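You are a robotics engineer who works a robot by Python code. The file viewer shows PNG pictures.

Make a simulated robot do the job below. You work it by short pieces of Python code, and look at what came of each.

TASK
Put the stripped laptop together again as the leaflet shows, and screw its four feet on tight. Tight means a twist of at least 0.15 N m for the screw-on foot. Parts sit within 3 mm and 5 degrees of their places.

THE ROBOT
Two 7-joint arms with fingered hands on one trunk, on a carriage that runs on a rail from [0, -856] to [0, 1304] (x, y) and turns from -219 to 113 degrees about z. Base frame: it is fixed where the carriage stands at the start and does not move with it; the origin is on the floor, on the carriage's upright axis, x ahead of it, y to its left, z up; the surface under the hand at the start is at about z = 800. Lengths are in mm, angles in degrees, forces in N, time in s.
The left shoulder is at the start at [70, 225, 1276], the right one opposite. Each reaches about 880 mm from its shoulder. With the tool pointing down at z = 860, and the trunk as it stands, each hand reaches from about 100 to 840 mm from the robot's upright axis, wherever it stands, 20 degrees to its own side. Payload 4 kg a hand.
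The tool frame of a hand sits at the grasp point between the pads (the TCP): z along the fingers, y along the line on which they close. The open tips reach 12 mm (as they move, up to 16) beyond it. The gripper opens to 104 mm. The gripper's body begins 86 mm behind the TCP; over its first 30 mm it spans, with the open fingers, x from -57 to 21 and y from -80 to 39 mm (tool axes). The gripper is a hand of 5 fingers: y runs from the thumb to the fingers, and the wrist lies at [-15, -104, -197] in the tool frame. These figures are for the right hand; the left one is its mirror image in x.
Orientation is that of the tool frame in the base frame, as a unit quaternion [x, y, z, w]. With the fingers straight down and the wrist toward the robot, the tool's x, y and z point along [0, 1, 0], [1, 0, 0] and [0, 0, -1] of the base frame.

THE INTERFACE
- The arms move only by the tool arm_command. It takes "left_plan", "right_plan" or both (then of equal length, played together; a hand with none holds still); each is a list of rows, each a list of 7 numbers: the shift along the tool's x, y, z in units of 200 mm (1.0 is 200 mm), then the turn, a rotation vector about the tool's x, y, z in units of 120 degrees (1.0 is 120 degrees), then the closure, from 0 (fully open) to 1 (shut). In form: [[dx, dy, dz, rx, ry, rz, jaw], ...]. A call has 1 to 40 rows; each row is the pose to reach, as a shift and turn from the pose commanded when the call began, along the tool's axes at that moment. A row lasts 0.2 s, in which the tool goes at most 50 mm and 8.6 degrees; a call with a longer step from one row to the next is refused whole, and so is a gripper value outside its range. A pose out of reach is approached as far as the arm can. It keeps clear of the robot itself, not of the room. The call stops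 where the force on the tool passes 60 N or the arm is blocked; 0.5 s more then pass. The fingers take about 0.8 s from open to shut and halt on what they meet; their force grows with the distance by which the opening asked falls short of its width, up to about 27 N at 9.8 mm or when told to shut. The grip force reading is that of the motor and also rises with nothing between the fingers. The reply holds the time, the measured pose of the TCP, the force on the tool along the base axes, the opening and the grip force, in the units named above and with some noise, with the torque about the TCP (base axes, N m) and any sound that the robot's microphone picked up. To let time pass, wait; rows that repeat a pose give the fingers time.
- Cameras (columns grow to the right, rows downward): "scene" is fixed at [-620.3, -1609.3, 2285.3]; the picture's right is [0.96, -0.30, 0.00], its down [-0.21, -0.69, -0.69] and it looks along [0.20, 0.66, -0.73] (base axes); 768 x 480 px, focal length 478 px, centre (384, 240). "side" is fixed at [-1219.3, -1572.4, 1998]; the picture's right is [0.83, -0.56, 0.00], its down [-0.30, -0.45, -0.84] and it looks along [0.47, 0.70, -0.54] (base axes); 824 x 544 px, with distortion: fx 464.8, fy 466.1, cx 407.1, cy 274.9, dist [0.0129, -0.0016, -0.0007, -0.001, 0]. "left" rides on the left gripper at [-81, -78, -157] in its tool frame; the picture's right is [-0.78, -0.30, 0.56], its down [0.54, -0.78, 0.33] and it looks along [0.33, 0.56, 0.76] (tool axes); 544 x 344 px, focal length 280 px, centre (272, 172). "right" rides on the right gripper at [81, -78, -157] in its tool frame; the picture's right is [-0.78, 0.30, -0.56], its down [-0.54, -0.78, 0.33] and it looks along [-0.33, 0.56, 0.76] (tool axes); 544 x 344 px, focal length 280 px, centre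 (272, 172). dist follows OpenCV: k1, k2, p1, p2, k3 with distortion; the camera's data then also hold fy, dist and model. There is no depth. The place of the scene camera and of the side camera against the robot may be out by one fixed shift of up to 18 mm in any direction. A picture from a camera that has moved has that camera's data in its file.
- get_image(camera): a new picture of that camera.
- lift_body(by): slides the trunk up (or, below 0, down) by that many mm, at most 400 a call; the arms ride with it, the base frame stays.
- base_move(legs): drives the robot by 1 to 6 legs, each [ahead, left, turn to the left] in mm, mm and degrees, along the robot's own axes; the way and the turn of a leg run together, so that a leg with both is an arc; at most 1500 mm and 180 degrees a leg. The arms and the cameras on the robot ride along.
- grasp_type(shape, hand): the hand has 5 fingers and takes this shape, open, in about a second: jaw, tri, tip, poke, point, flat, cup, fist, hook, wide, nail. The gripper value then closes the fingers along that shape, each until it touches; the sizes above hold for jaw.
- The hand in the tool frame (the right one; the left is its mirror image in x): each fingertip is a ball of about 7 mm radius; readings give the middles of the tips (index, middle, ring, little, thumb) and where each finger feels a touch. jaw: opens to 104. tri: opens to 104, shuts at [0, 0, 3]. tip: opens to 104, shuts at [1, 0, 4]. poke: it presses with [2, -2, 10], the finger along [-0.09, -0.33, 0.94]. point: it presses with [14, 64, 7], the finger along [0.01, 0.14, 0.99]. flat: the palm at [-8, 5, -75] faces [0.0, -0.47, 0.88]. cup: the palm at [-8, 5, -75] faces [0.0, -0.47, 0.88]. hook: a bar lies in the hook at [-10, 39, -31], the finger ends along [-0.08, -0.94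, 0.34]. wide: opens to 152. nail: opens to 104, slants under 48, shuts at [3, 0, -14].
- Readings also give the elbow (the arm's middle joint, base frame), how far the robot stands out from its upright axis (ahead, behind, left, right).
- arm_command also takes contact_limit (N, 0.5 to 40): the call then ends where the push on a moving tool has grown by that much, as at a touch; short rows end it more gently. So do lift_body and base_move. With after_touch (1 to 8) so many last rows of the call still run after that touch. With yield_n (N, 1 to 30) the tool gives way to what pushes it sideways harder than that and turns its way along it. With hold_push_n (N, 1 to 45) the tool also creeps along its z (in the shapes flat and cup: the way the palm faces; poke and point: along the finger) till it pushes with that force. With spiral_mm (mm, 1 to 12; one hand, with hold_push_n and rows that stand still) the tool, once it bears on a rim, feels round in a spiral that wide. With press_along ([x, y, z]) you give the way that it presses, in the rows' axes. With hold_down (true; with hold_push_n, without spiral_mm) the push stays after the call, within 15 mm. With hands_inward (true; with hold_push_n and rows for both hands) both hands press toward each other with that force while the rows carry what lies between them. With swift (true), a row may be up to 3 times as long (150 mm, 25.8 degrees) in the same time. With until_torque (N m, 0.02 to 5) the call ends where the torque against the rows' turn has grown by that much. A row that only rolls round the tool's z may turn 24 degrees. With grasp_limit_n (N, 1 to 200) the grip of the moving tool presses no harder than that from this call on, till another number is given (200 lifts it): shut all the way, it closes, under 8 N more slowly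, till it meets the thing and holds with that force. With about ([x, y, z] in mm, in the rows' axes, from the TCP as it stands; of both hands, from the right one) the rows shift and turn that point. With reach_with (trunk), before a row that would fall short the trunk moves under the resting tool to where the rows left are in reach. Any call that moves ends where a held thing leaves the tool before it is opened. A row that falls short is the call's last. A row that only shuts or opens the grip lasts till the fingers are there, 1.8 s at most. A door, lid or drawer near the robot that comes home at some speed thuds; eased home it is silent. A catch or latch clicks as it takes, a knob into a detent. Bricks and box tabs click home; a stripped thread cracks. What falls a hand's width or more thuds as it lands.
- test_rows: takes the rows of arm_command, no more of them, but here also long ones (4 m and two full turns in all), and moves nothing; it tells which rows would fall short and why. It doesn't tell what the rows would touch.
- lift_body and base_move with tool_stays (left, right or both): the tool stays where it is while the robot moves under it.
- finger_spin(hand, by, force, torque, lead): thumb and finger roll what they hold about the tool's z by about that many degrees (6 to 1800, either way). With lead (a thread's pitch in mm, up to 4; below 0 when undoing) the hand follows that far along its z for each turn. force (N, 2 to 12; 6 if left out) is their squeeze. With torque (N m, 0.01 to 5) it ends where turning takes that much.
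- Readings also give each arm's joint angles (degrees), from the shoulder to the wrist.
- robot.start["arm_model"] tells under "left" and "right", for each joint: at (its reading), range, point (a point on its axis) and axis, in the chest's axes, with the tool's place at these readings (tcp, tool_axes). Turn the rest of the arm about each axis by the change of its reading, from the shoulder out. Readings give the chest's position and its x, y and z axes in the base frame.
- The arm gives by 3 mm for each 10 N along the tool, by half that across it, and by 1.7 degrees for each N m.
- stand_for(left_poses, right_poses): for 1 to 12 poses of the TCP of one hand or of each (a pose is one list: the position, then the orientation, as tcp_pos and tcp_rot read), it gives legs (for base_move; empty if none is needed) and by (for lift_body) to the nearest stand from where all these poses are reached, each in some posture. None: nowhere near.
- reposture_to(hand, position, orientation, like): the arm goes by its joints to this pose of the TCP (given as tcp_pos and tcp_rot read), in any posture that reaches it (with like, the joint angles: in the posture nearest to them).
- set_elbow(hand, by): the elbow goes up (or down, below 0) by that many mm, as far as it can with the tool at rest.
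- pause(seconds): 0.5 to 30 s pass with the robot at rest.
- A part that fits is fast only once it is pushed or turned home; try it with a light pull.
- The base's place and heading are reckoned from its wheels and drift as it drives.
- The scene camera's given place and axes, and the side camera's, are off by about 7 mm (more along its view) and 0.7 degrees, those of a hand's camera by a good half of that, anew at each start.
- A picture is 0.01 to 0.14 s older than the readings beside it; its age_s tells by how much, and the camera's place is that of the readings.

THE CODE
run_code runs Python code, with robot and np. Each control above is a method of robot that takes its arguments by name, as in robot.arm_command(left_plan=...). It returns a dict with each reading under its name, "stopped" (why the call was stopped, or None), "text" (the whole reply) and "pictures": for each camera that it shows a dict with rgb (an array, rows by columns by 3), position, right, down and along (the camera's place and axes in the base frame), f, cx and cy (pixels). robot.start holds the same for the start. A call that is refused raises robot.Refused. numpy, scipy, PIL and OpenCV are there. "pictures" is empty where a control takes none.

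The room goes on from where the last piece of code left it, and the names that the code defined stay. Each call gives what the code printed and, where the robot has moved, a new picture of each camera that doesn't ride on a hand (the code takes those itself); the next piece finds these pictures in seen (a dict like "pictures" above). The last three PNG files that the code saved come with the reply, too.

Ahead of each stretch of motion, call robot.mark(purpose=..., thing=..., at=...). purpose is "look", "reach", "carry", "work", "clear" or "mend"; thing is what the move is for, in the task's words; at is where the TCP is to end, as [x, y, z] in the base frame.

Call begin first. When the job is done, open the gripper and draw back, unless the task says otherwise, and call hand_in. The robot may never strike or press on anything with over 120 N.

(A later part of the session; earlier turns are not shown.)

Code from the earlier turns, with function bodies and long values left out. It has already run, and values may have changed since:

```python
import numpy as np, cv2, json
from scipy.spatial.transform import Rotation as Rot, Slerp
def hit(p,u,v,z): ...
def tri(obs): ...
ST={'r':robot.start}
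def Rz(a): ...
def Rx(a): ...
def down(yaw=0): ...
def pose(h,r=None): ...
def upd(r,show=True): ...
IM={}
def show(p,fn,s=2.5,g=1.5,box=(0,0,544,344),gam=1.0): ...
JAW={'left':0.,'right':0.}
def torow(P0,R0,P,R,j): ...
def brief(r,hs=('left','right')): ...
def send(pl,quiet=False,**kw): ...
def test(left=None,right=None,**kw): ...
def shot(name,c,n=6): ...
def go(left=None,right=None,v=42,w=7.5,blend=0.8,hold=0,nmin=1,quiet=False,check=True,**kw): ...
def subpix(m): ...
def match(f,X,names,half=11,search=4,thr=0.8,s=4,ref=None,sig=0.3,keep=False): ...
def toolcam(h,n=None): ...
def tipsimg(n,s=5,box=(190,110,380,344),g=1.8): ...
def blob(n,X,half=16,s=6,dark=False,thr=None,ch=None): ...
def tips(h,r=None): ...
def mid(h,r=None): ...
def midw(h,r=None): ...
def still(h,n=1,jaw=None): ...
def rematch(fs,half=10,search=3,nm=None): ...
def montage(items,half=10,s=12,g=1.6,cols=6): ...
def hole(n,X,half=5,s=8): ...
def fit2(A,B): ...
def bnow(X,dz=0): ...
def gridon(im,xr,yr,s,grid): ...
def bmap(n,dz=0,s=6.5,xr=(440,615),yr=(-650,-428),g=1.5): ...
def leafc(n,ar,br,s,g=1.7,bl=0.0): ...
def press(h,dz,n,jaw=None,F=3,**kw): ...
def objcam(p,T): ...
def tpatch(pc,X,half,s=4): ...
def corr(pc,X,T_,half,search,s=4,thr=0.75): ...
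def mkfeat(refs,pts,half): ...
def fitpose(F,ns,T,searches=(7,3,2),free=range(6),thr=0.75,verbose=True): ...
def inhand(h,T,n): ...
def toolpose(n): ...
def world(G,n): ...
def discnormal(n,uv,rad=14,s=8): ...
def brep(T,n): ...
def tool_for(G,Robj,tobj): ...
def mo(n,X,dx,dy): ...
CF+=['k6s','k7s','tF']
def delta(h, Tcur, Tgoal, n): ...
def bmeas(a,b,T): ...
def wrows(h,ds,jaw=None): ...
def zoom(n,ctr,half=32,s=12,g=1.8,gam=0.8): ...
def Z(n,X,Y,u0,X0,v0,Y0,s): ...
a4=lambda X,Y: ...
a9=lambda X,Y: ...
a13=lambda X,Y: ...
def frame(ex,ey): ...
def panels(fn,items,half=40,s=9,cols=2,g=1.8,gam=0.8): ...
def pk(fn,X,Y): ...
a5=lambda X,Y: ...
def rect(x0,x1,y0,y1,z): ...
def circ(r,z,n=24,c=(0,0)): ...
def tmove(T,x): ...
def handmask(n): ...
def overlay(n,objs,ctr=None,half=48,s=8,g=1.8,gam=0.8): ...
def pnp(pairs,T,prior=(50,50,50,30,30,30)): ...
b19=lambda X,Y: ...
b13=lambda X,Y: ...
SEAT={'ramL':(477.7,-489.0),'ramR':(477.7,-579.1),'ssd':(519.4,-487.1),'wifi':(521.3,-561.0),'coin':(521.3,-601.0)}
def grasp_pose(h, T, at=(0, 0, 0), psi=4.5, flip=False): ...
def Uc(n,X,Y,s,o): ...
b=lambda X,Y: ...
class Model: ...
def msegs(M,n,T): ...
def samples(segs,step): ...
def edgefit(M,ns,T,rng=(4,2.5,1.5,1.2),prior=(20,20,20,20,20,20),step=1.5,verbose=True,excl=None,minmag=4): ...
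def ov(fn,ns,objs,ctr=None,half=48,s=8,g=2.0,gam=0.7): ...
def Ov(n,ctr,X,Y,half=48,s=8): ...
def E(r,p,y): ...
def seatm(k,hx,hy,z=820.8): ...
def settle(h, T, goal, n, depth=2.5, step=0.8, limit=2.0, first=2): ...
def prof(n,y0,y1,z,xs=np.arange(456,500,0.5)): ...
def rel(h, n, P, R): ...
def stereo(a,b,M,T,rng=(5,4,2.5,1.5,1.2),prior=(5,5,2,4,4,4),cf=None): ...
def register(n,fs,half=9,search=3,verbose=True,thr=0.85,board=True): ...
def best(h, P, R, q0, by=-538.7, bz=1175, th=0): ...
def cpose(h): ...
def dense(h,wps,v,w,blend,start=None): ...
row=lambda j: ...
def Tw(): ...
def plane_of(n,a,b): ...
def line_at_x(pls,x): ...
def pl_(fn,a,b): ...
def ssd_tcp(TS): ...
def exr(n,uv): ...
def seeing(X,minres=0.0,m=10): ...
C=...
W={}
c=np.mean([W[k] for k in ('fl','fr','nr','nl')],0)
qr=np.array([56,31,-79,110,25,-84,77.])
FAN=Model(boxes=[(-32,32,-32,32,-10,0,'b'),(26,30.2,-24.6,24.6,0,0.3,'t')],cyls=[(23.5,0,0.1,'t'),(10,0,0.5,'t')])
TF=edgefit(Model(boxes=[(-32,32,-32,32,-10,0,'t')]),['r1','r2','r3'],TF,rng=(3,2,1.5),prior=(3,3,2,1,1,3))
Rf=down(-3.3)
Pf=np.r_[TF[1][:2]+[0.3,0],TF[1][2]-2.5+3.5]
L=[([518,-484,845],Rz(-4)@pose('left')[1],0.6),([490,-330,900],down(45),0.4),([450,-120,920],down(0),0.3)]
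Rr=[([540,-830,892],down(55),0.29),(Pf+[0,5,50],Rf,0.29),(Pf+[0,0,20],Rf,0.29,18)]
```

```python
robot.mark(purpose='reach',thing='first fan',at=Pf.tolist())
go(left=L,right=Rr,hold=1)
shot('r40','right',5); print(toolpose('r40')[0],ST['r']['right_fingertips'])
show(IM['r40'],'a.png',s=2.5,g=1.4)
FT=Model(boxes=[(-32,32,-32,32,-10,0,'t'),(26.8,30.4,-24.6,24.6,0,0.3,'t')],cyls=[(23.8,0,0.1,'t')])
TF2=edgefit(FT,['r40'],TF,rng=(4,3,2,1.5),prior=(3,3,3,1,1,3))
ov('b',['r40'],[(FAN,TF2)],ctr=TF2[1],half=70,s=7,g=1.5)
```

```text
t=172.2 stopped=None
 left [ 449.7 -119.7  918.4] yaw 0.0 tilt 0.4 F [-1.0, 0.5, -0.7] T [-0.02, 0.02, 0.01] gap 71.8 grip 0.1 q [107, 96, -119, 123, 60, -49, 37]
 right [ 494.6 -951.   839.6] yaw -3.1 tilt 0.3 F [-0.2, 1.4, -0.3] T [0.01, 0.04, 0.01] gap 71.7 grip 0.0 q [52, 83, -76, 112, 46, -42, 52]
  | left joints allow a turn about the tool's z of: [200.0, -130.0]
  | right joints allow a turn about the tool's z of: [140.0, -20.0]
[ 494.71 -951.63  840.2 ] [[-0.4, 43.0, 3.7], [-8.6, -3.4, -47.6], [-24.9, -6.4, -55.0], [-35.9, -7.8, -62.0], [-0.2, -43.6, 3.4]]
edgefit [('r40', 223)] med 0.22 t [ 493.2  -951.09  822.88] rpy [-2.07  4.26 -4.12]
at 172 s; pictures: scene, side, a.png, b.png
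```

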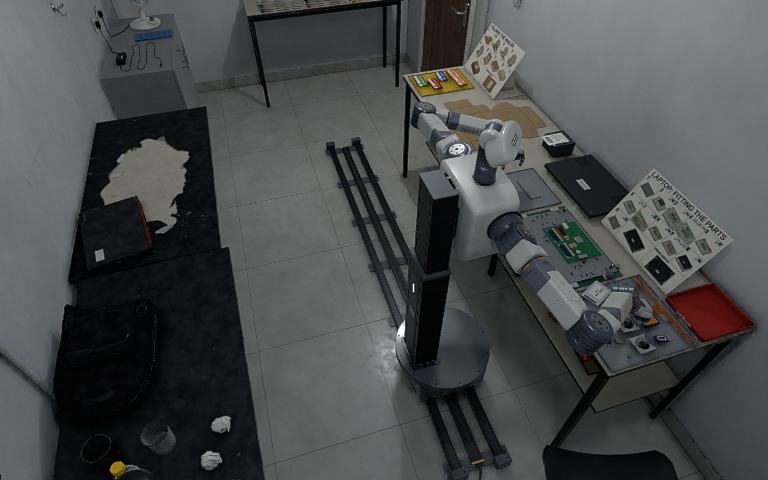

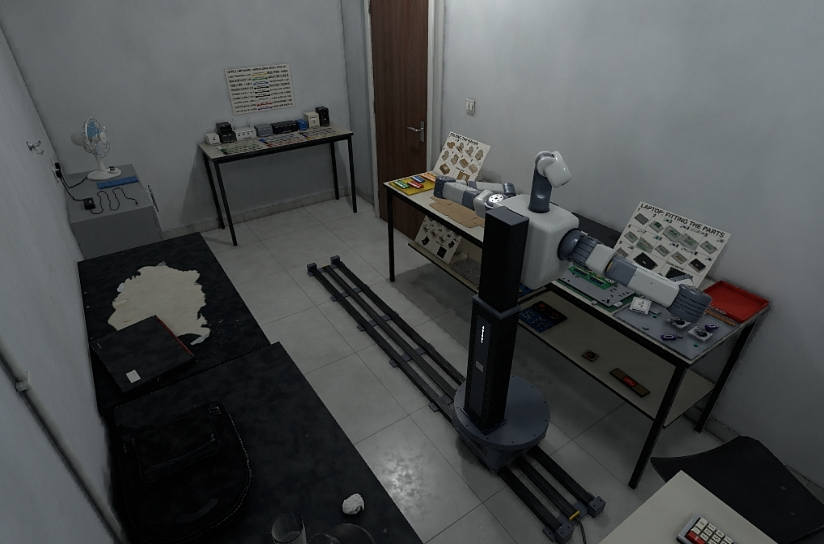

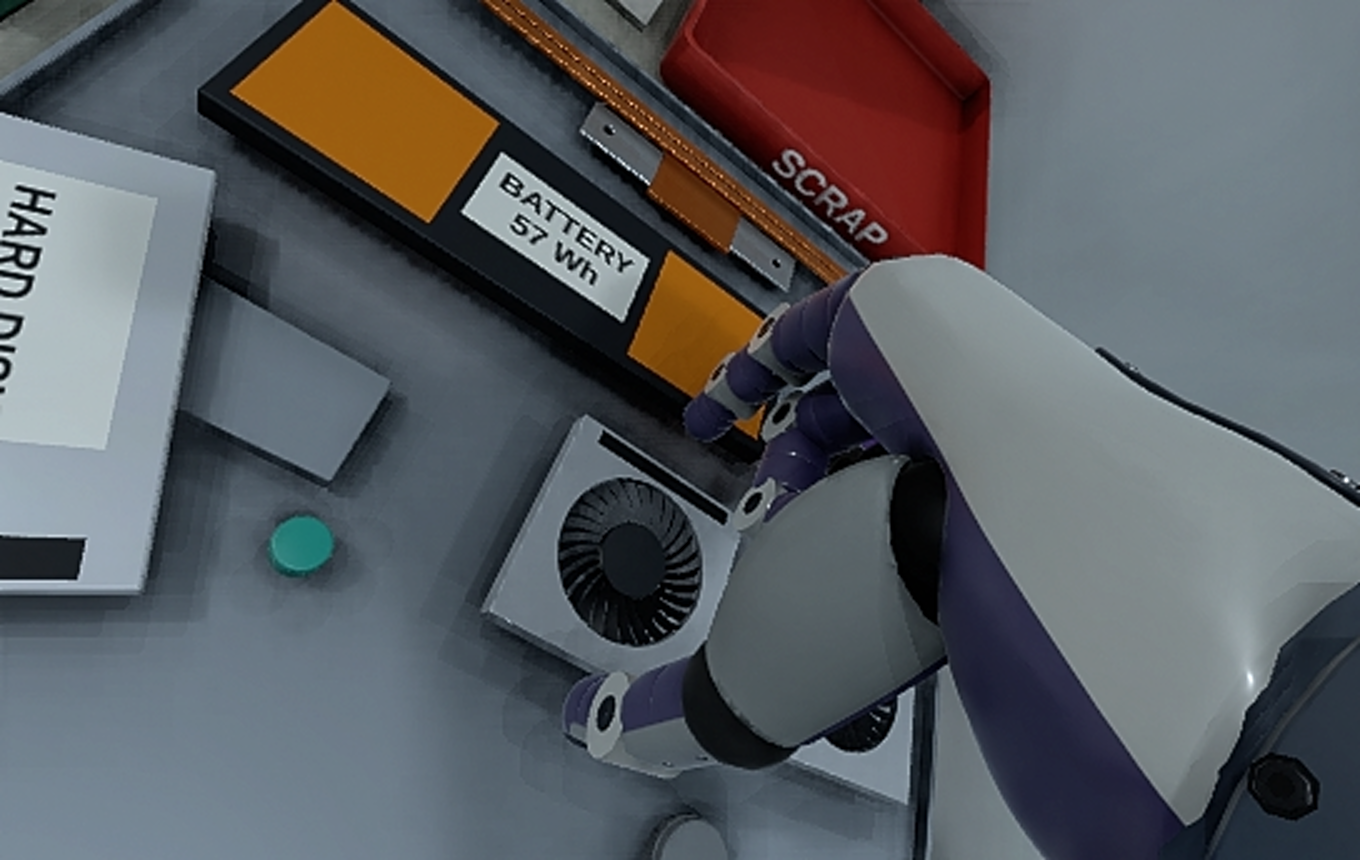

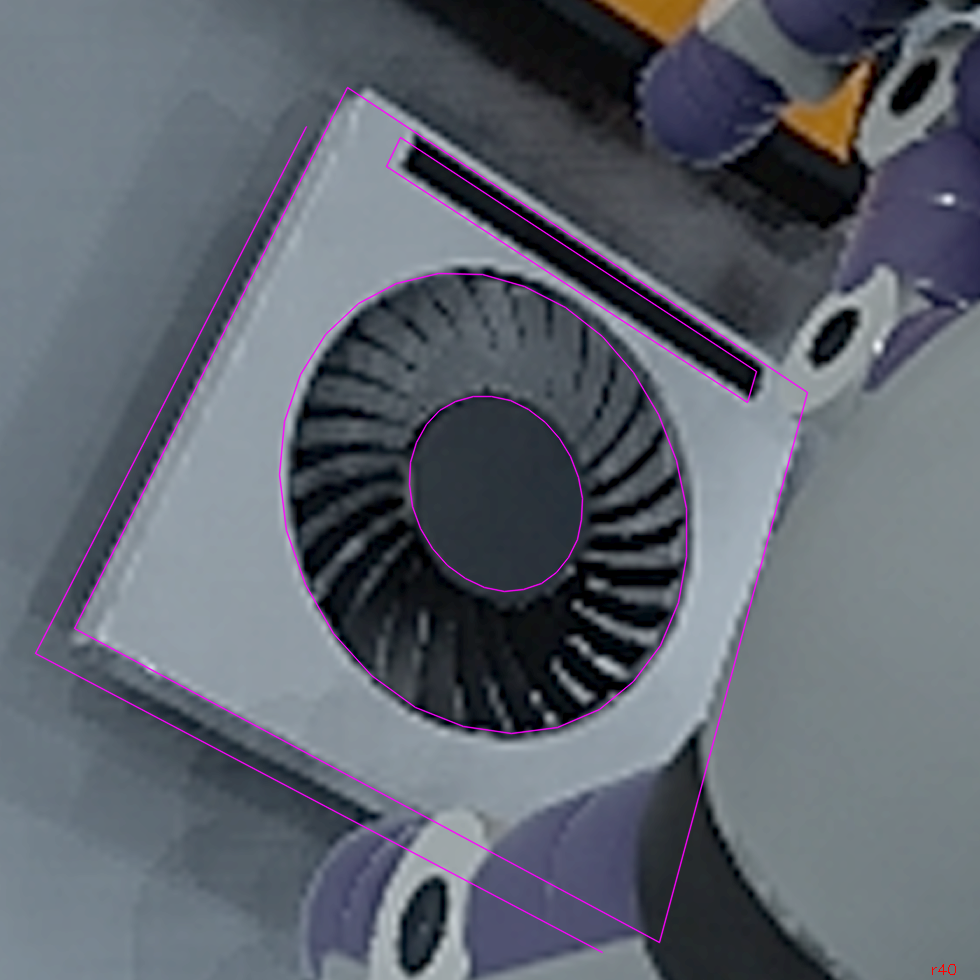

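```python
panels('a',[('r40',[494,-953,819]),('r3',[494,-953,819])],half=60,s=7,g=1.6)
panels('b',[('r40',[464,-919,817]),('r40',[528,-923,817])],half=20,s=18,g=2.0)
```

```text
at 172 s; pictures: a.png, b.png
```

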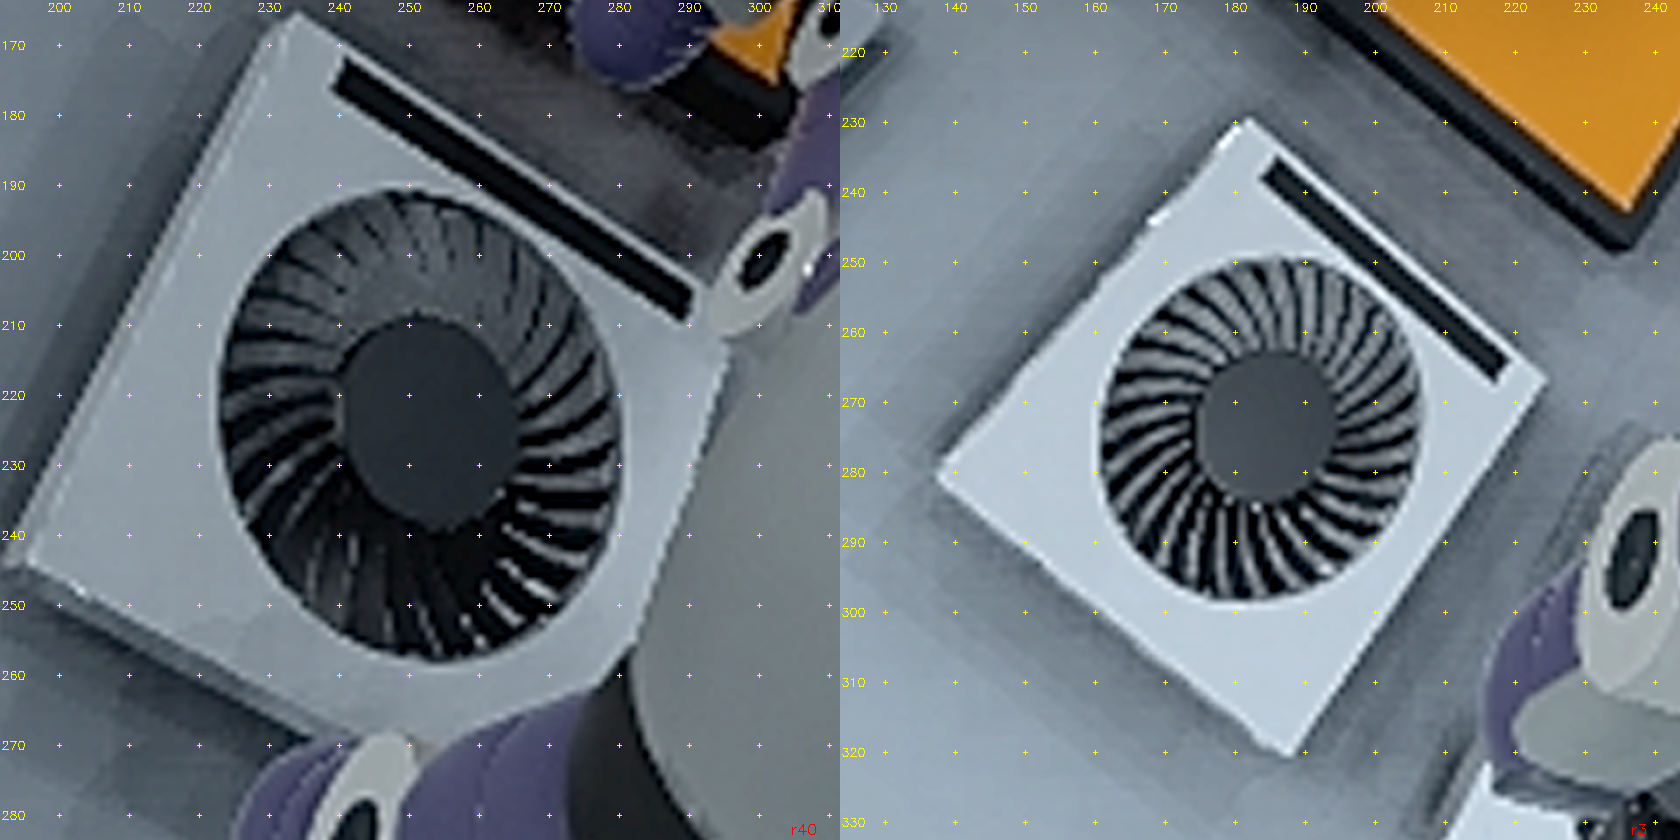

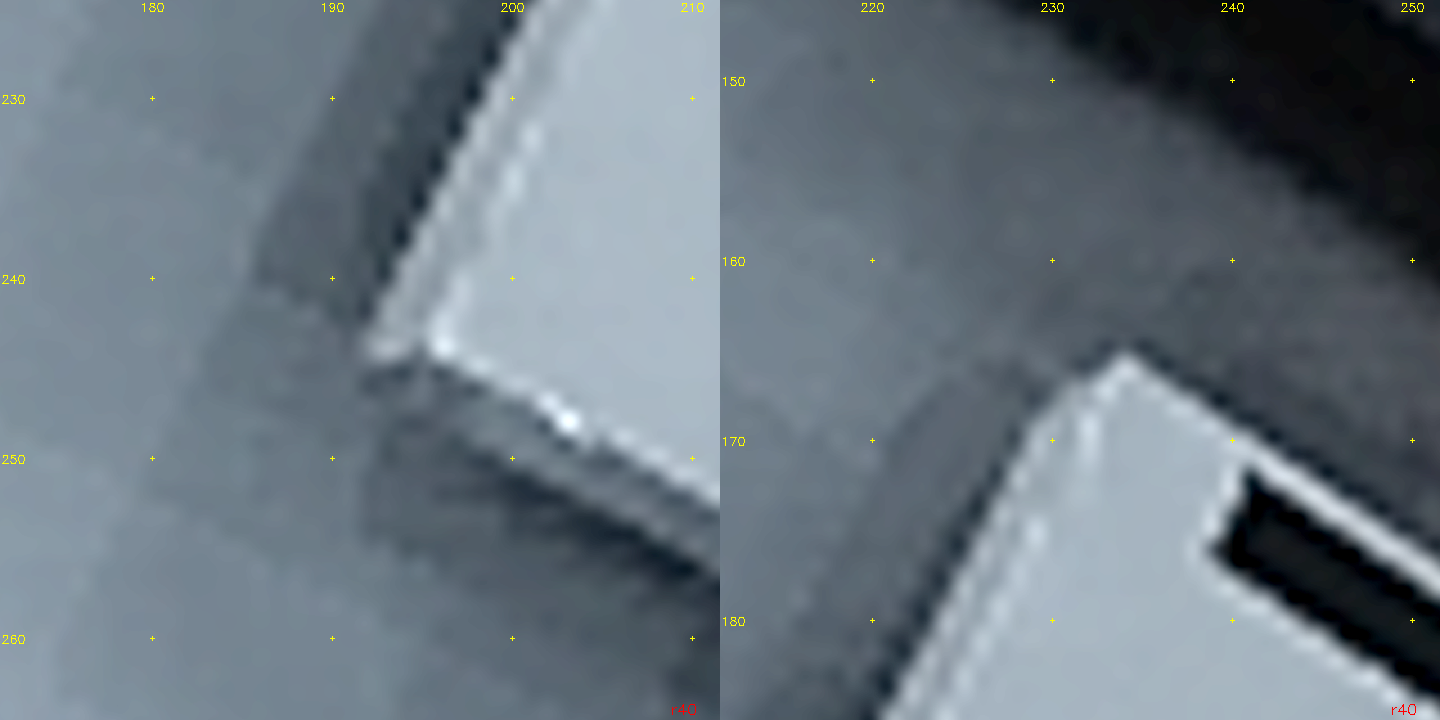

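```python
for k,v in {'fl':[pk('b',1125,350),pk('a',1250,118)],'nl':[pk('b',430,350),pk('a',935,477)],'slot fl':[pk('a',345,56),pk('a',1277,155)],'slot nr':[pk('a',686,324),pk('a',1497,386)],'slot nl':[pk('a',332,89),pk('a',1259,178)],'hub':[pk('a',431,422),pk('a',1266,428)]}.items():
    print(k,tri(v),hit(*v[0],819.5),hit(*v[1],819.5))
for z in (815.5,814.5,813.5,812.5): print(z,hit(*pk('b',362,362),z),hit(*pk('b',1060,390),z))
```

```text
fl (array([ 528.07, -923.17,  820.22]), [[-0.0, -0.1], [0.0, 0.0]]) [ 528.49 -923.43  819.5 ] [ 528.32 -923.22  819.5 ]
nl (array([ 464.12, -919.42,  822.39]), [[-0.2, -0.4], [0.0, 0.3]]) [ 464.67 -920.42  819.5 ] [ 464.64 -919.6   819.5 ]
slot fl (array([ 526.1 , -929.96,  820.42]), [[-0.0, -0.0], [0.0, 0.0]]) [ 526.65 -930.3   819.5 ] [ 526.41 -930.08  819.5 ]
slot nr (array([ 519.21, -980.28,  819.81]), [[0.1, 0.3], [-0.0, -0.3]]) [ 519.59 -980.27  819.5 ] [ 519.1  -980.58  819.5 ]
slot nl (array([ 521.57, -929.85,  820.77]), [[-0.0, -0.1], [0.0, 0.0]]) [ 522.3  -930.32  819.5 ] [ 521.98 -930.02  819.5 ]
hub (array([ 493.92, -953.21,  820.3 ]), [[0.0, 0.1], [-0.0, -0.1]]) [ 494.33 -953.53  819.5 ] [ 494.02 -953.47  819.5 ]
815.5 [ 464.38 -919.47  815.5 ] [ 527.66 -922.7   815.5 ]
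814.5 [ 464.63 -919.74  814.5 ] [ 528.27 -922.99  814.5 ]
813.5 [ 464.88 -920.01  813.5 ] [ 528.88 -923.27  813.5 ]
812.5 [ 465.13 -920.27  812.5 ] [ 529.49 -923.56  812.5 ]
at 172 s; pictures: none, as the robot has not moved
```

```python
FAN=Model(boxes=[(-32,32,-32,32,-6,0,'s'),(26,30.4,-25,25,0,0.2,'t')],cyls=[(23.8,0,0.1,'t')])
TF=(Rz(-3.4),np.array([494.0,-953.2,820.4]))
d=np.array([494.3,-952.9,823.4])-toolpose('r40')[0]; print(d)
send(wrows('right',[(d[0],d[1],d[2]+z) for z in (11,6,2.5,0)]),contact_limit=2.5,quiet=True); print(ST['r']['stopped'])
send(still('right',3,1.0),grasp_limit_n=8)
shot('r41','right',5); print(toolpose('r41')[0],ST['r']['right_fingertips'])
TF2=edgefit(FAN,['r41'],TF,rng=(2.5,1.5,1.2),prior=(3,3,1,1,1,3)); GF=inhand('right',TF2,'r41'); print(GF[1])
ov('b',['r41'],[(FAN,TF2)],ctr=TF2[1],half=70,s=6,g=1.5)
```

```text
[ -0.41  -1.27 -16.8 ]
None
t=177.0 stopped=None
 right [ 494.  -951.6  822.5] yaw -3.5 tilt 0.4 F [-0.2, 0.6, -0.2] T [0.0, 0.0, -0.03] gap 0.1 grip 8.1 q [51, 82, -77, 111, 43, -41, 54]
  | left_mean force: [-0.09, -0.06, 0.03]
  | right_mean force: [-0.01, 0.08, 0.09]
  | right joints allow a turn about the tool's z of: [140.0, -20.0]
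[ 493.75 -951.66  824.69] [[3.9, 2.8, -14.1], [-8.9, -3.2, -49.8], [-25.0, -6.7, -58.1], [-35.8, -7.5, -63.7], [2.3, -6.9, -15.1]]
edgefit [('r41', 153)] med 0.10 t [ 494.13 -952.47  821.48] rpy [ 0.3  -0.53 -2.75]
[-0.79  0.42  3.2 ]
at 177 s; pictures: scene, side, b.png
```

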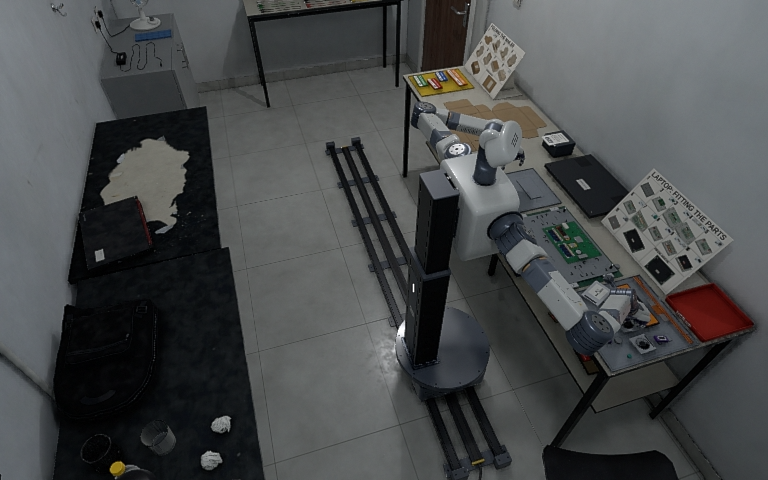

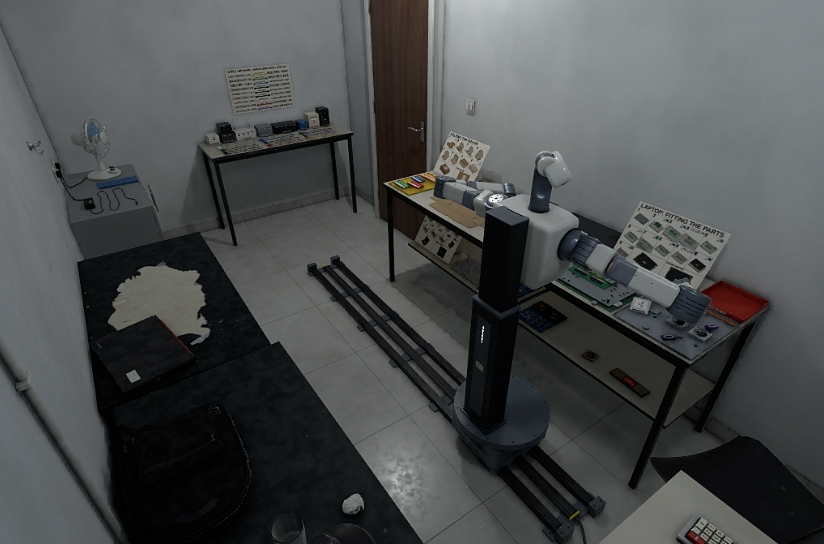

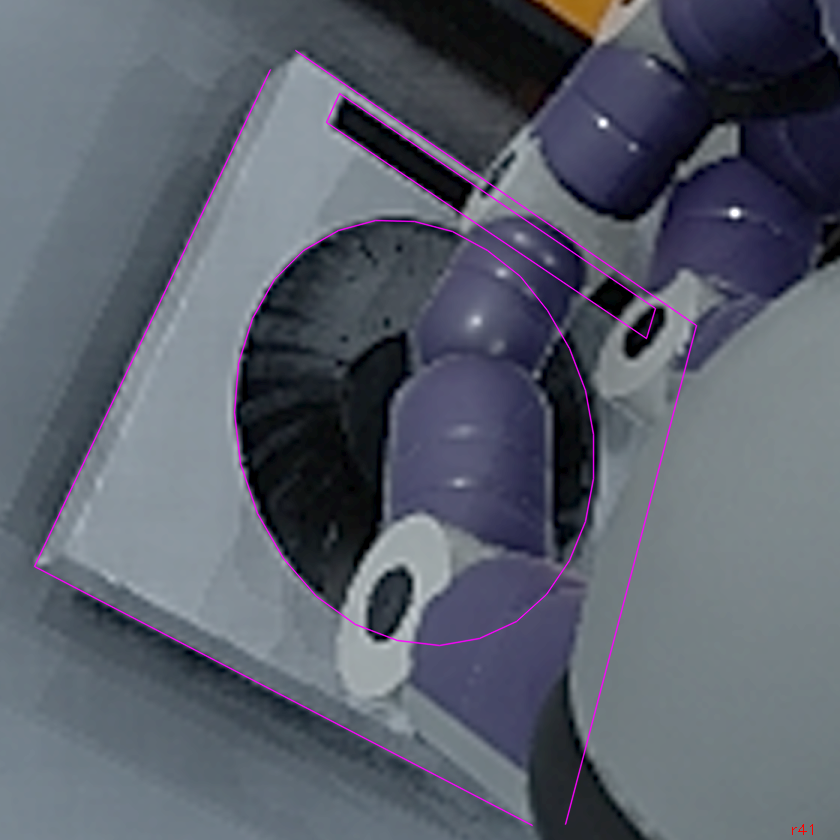

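```python
robot.mark(purpose='mend',thing='first fan',at=[494,-952,838])
send(wrows('right',[(0,0,8),(0,0,15)],jaw=[0.7,0.4]),quiet=True)
r=upd(robot.grasp_type(shape='tri',hand='right'),False); JAW['right']=0.0; brief(r,['right']); print(r['right_fingertips'])
shot('r42','right',4); show(IM['r42'],'a.png',s=2,g=1.4)
```

```text
t=178.8 stopped=None
 right [ 494.6 -951.9  837. ] yaw -3.5 tilt 0.4 F [0.0, -0.3, 0.6] T [0.0, 0.0, 0.03] gap 102.4 grip 0.0 q [52, 83, -76, 112, 46, -42, 53]
[[8.4, 57.5, 3.8], [-9.0, 56.4, 5.1], [-25.5, -6.8, -55.1], [-37.3, -8.7, -62.1], [0.5, -59.3, 1.7]]
at 179 s; pictures: scene, side, a.png
```

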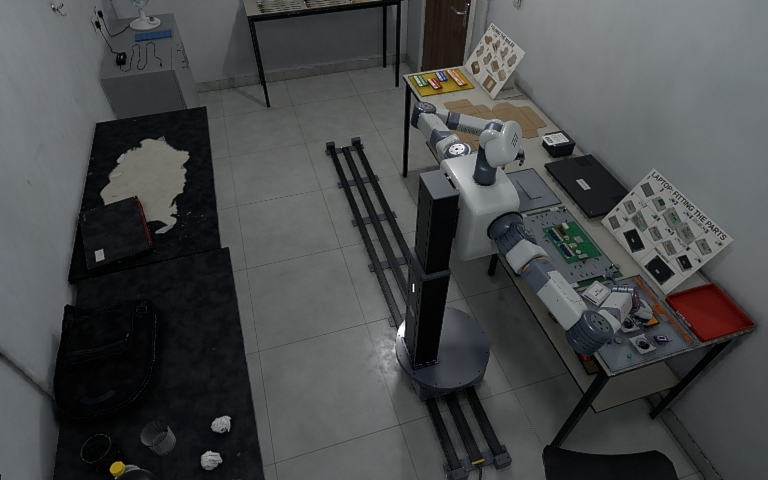

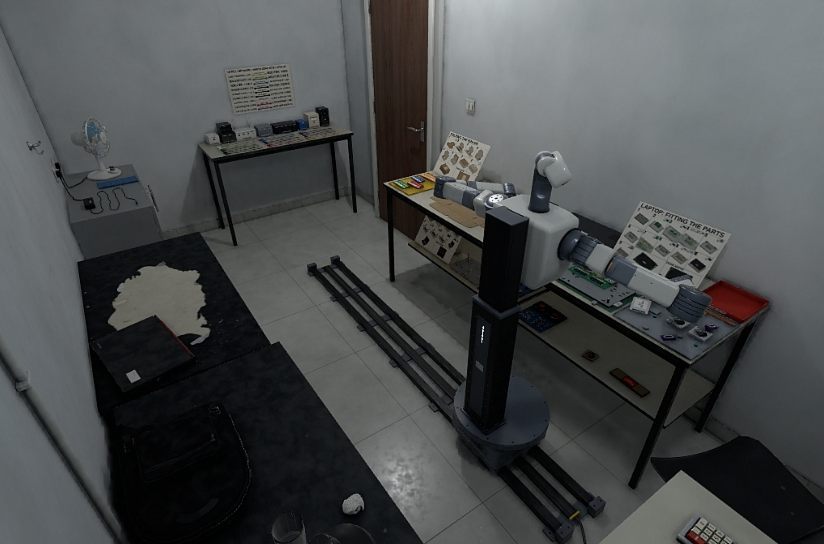

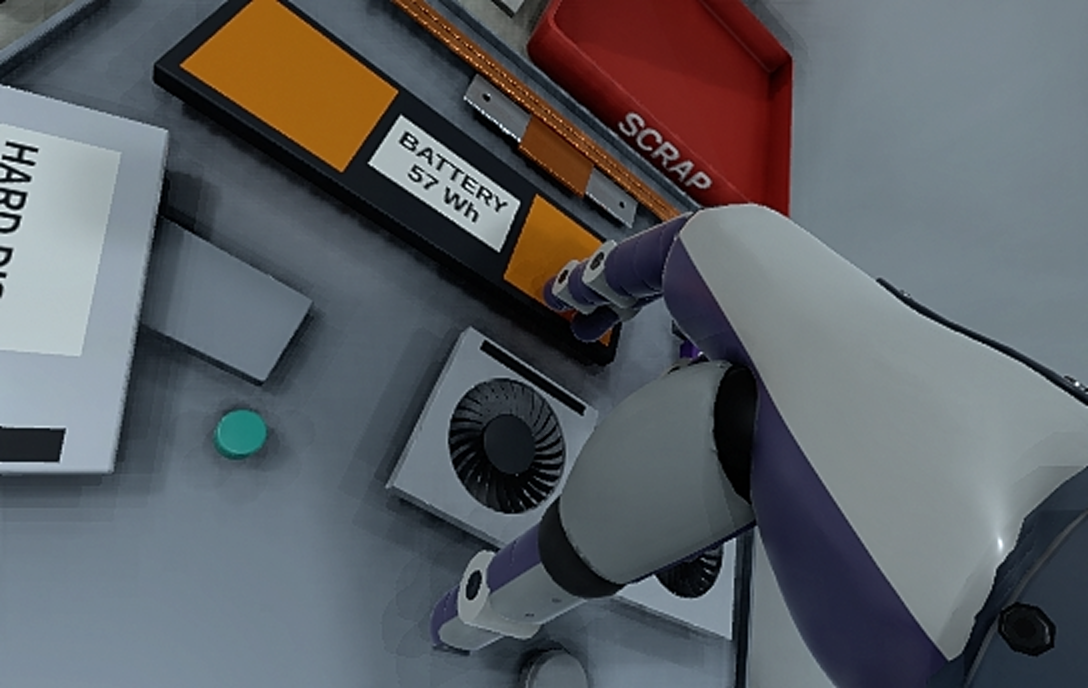

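```python
robot.mark(purpose='reach',thing='first fan',at=[494,-952,822.5])
P0,R0=pose('right'); R1=R0@Rx(-1.4)
send({'right_plan':[torow(P0,R0,P0+[0,-0.5,z],R1,j) for z,j in ((-0.5,0.2),(-3,0.28),(-8,0.28),(-12,0.28),(-14.7,0.28))]},contact_limit=2.5,quiet=True); print(ST['r']['stopped'],ST['r']['right_fingertips'])
send(still('right',3,1.0),grasp_limit_n=8)
shot('r43','right',5); print(toolpose('r43')[0],ST['r']['right_fingertips'])
TF2=edgefit(FAN,['r43'],TF,rng=(2.5,1.5,1.2),prior=(3,3,1,1,1,3)); GF=inhand('right',TF2,'r43'); print(GF[1])
ov('b',['r43'],[(FAN,TF2)],ctr=TF2[1],half=70,s=6,g=1.5)
```

```text
None [[9.3, 44.7, 4.0], [-9.1, 44.1, 3.8], [-25.5, -6.8, -55.1], [-36.2, -8.7, -61.5], [0.1, -44.8, 3.6]]
t=181.8 stopped=None
 right [ 494.1 -952.1  824. ] yaw -3.5 tilt 1.3 F [-0.3, 0.4, 0.6] T [0.0, 0.0, -0.01] gap 58.6 grip 7.9 q [50, 82, -76, 112, 41, -40, 56]
  | left_mean force: [-0.02, -0.06, -0.01]
  | right_mean force: [0.19, 0.16, 0.22]
  | right_touch: [[8.3, 31.2, 4.8], [-9.0, 32.0, 5.4], -, -, [-0.1, -32.6, 2.5]]
  | right joints allow a turn about the tool's z of: [140.0, -10.0]
[ 493.04 -952.77  824.33] [[8.8, 35.6, 4.1], [-7.6, 37.8, 3.4], [-25.5, -7.5, -61.2], [-35.9, -6.9, -66.3], [-1.3, -37.6, 3.1]]
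edgefit [('r43', 185)] med 0.12 t [ 492.81 -952.7   820.29] rpy [-0.11  0.45 -1.49]
[ 0.07 -0.31  4.03]
at 182 s; pictures: scene, side, b.png
```

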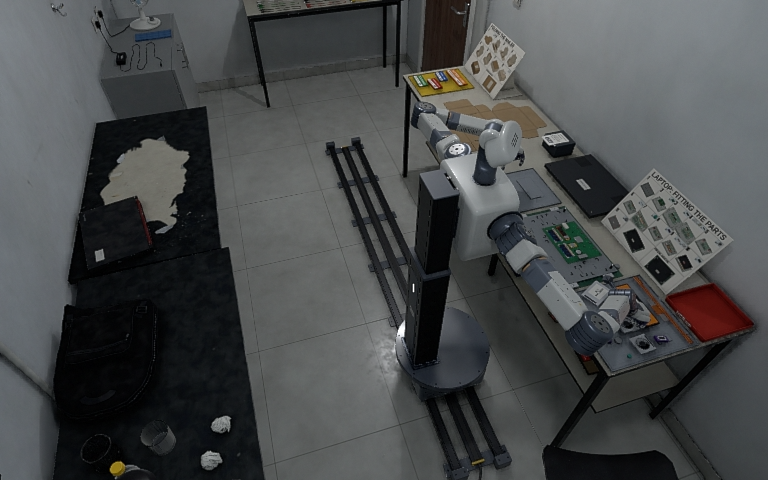

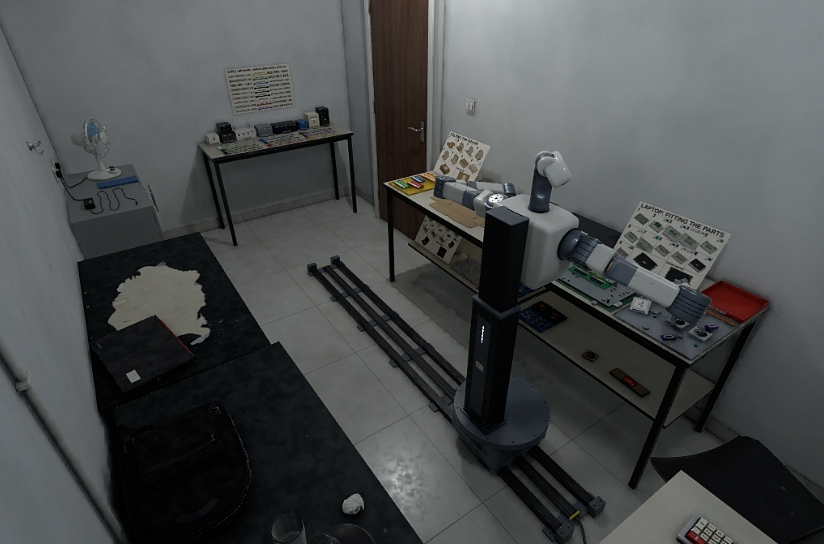

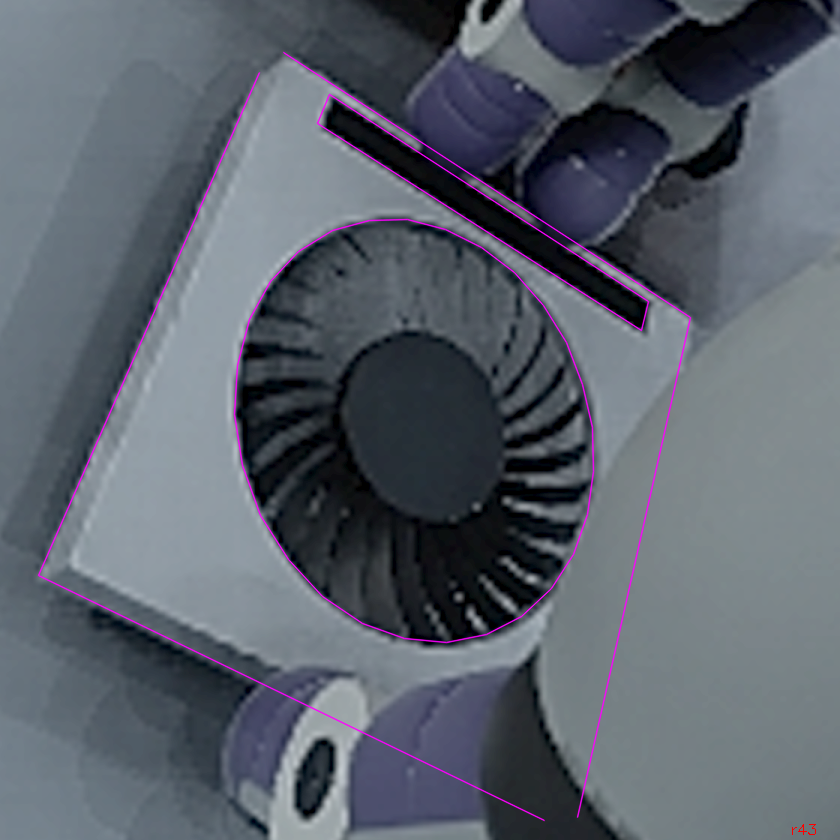

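```python
def carry(h,G,Rgoal,tgoal,via=(),up=45,first=10,name='',fin=25,**kw):
    Pg,Rg=tool_for(G,Rgoal,np.array(tgoal,float)); P0,R0=cpose(h); j=JAW[h]
    W=[(P0+[0,0,first],R0,j,12),(P0+[0,0,up],R0,j,30)]
    pts=[P0]+[np.array(v,float) for v in via]+[Pg]; s=np.cumsum([0]+[np.linalg.norm((pts[i+1]-pts[i])[:2]) for i in range(len(pts)-1)]); sl=Slerp([0,1],Rot.from_matrix([R0,Rg]))
    for i,v in enumerate(via): W.append((np.array(v,float),sl(s[i+1]/s[-1]).as_matrix(),j))
    W+=[(Pg+[0,0,fin],Rg,j),(Pg,Rg,j,13)]
    robot.mark(purpose='carry',thing=name,at=Pg.tolist())
    return go(**{h:W},hold=1,**kw)
def look(n,M,G,seat,h='right',prior=(3,3,1.2,2,2,3),rng=(3,2,1.5,1.2),half=70,s=8,g=1.6,gam=0.75,extra=()):
    shot(n,h,5); register(n,CF,thr=0.8); T0=world(G,n); print('expected',T0[1])
    T=edgefit(M,[n]+list(extra),T0,rng=rng,prior=prior); ov('a',[n],[(M,T),seat],ctr=T[1],half=half,s=s,g=g,gam=gam); return T
def cseat(k,hx,hy): return seatm(k,hx,hy,816.8)
carry('right',GF,Rz(0.1),[*SEAT['fanL'],827],via=[(505,-850,885),(540,-470,880)],name='first fan')
T=look('r44',FAN,GF,cseat('fanL',32.8,32.8)); show(IM['r44'],'b.png',s=2,g=1.4)
```

```text
t=183.2 stopped=stopped in row 5 (right hand): the held thing left the tool; the commanded pose is now the measured one
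 right [ 496.2 -940.5  860.3] yaw -3.5 tilt 1.4 F [-0.5, 0.8, 0.0] T [0.04, -0.01, 0.0] gap 28.6 grip 0.0 q [52, 84, -73, 116, 46, -46, 54]
  | right joints allow a turn about the tool's z of: [130.0, -200.0]
  | stopped in row 5 (right hand): the held thing left the tool; the commanded pose is now the measured one
r44 no marks
expected [ 495.57 -939.91  857.26]
edgefit [('r44', 168)] med 0.36 t [ 496.32 -938.02  856.5 ] rpy [ 5.54  1.87 -0.59]
at 184 s; pictures: scene, side, a.png, b.png
```

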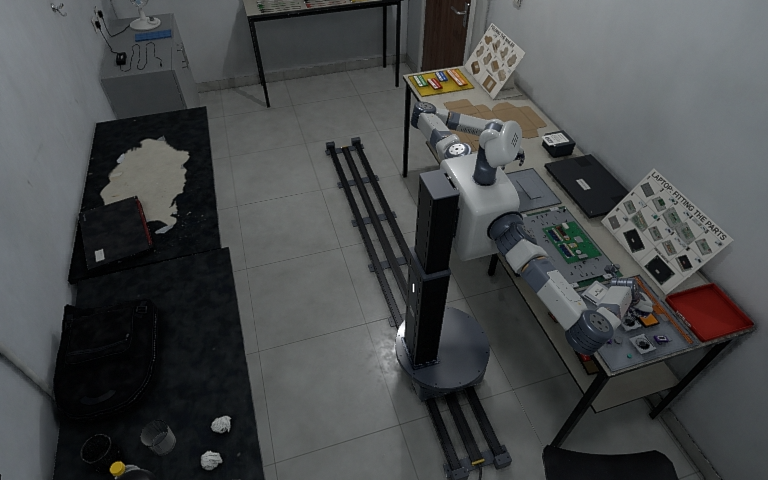

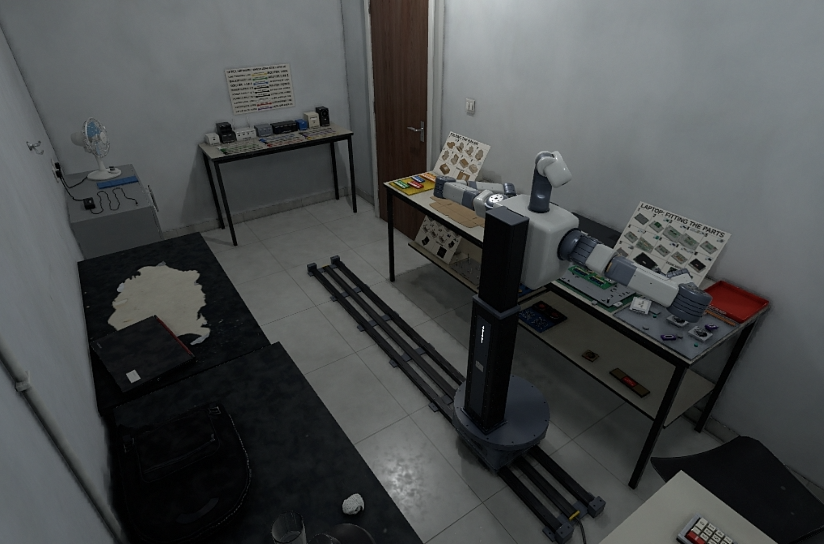

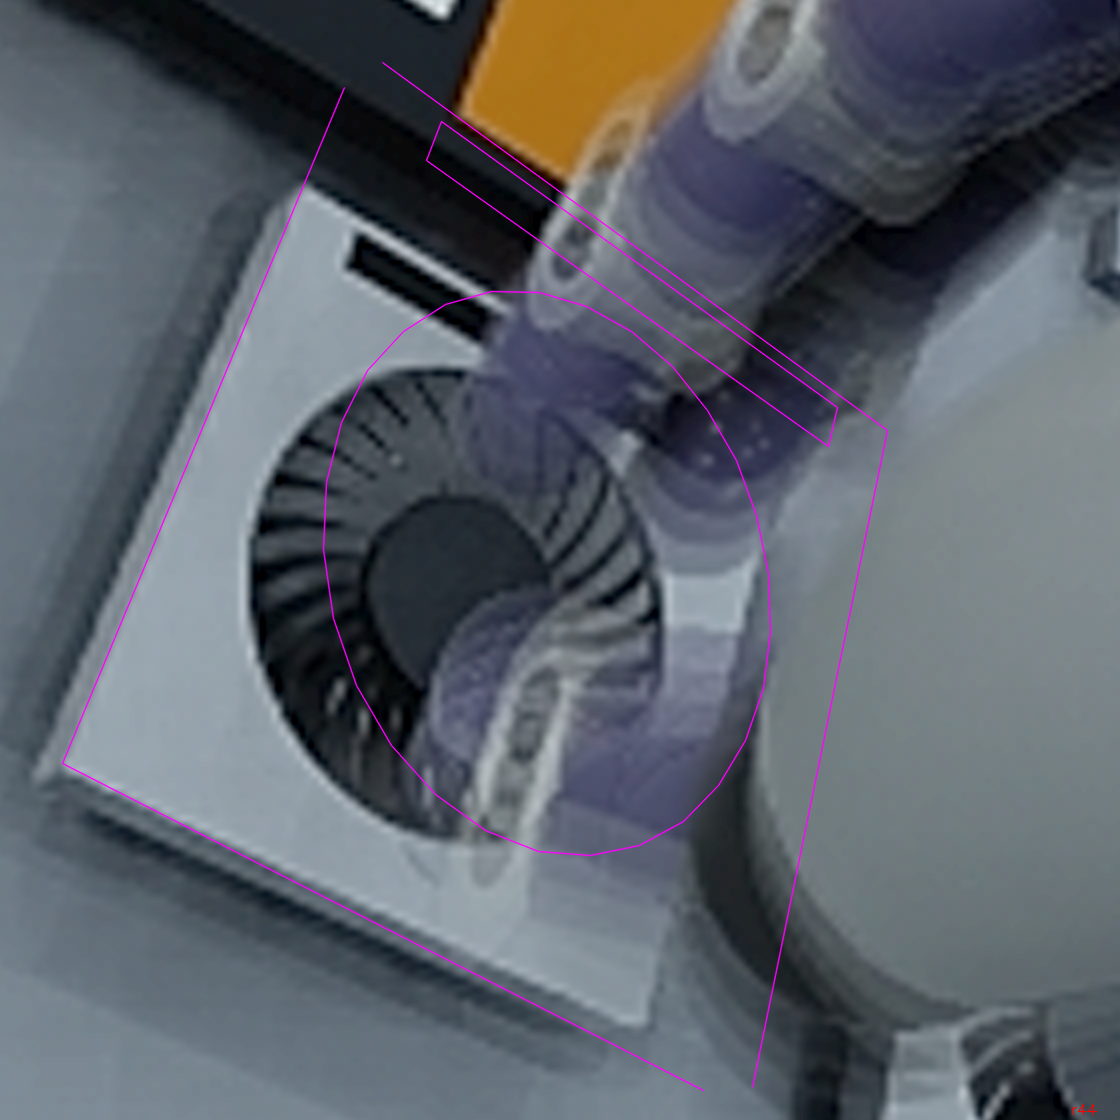

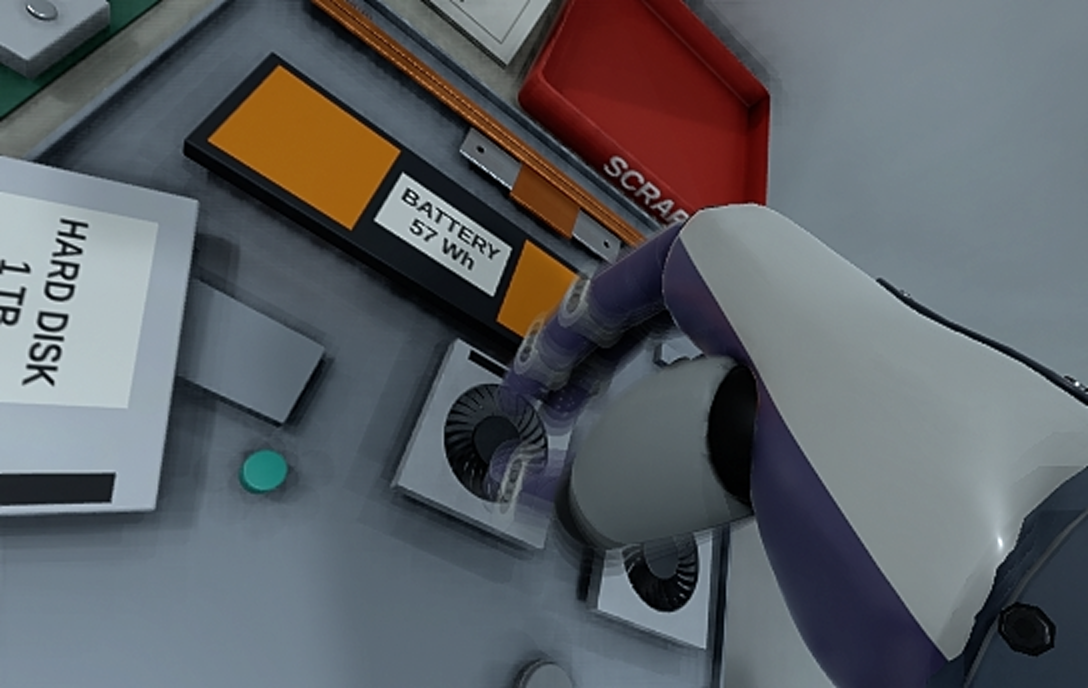

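```python
shot('r45','right',5); print(IM['r45']['state']['right_finger_gap'],toolpose('r45')[0])
panels('a',[('r45',[505,-950,820]),('r42',[505,-950,820])],half=60,s=7,g=1.6)
```

```text
28.6 [ 495.81 -939.98  861.23]
at 184 s; pictures: a.png
```

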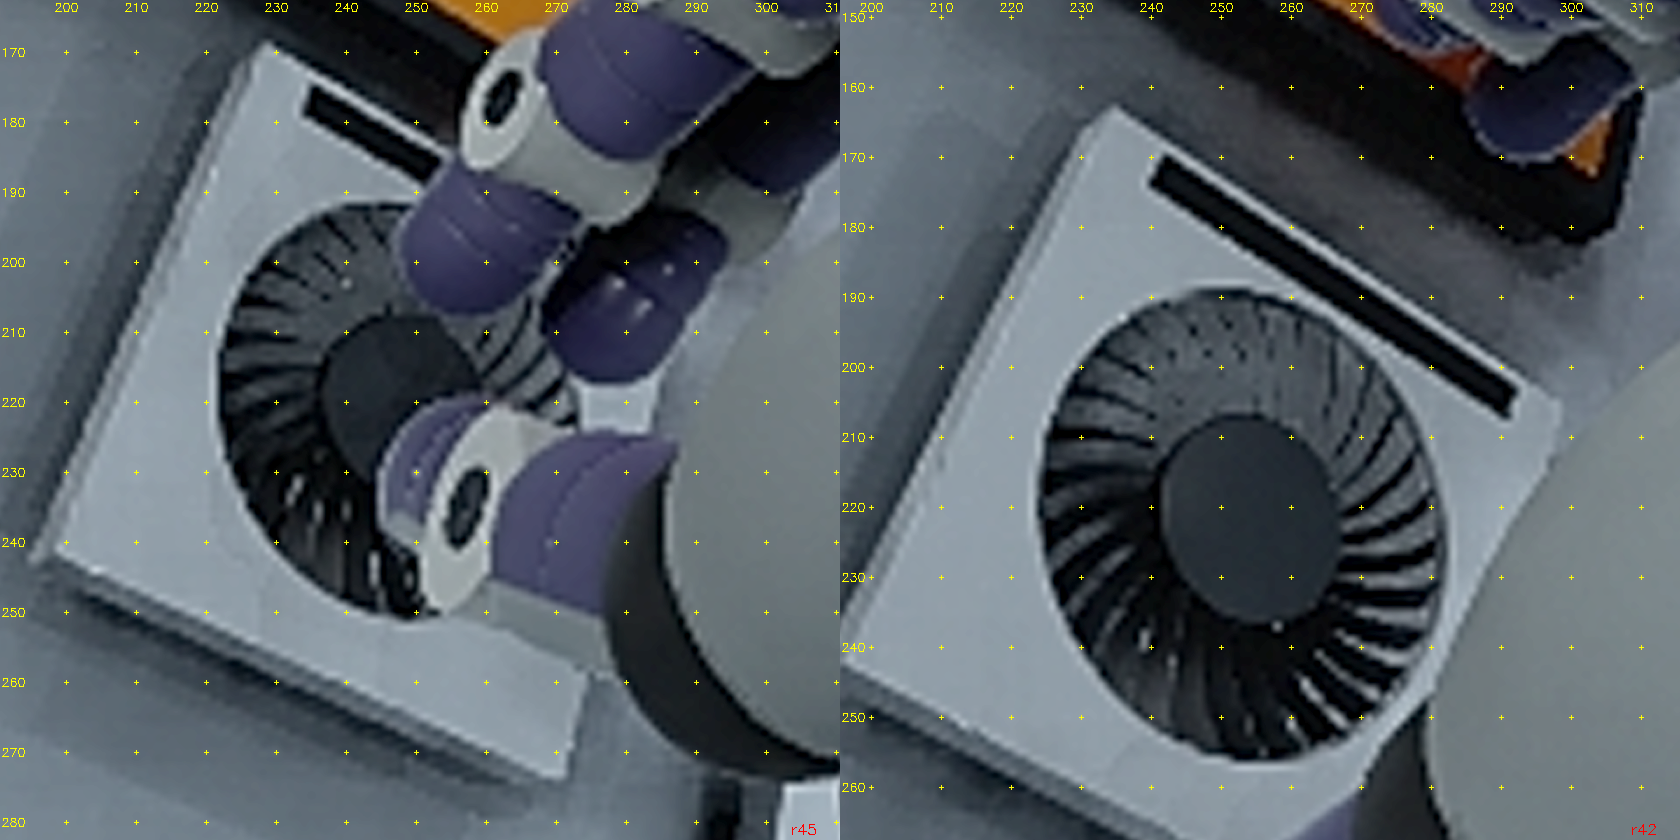

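```python
pr=[((32,32,0),pk('a',266,41)),((-32,32,0),pk('a',53,550)),((-32,-32,0),pk('a',567,781)),((30.4,25,0),pk('a',312,86)),((26,25,0),pk('a',300,114))]
TFn=pnp(pr,(Rz(-1),np.array([505,-950,820.4])),prior=(50,50,3,3,3,30))
TFn=edgefit(FAN,['r45'],TFn,rng=(2,1.5,1.2),prior=(3,3,2,3,3,3))
ov('b',['r45'],[(FAN,TFn)],ctr=TFn[1],half=70,s=6,g=1.5)
BAT=Model(boxes=[(-30,30,-95,95,-8,0,'s')],lines=[])
panels('c',[('r40',[560,-830,818]),('r3',[560,-830,818]),('r40',[590,-930,818]),('r3',[580,-940,818])],half=70,s=5,g=2.5,gam=0.6)
```

```text
pnp rms 0.18 [ 506.48 -947.82  819.86] [-1.58  0.37 -0.31]
edgefit [('r45', 222)] med 0.12 t [ 505.4  -946.75  821.14] rpy [ 0.01 -0.1   0.13]
at 184 s; pictures: b.png, c.png
```

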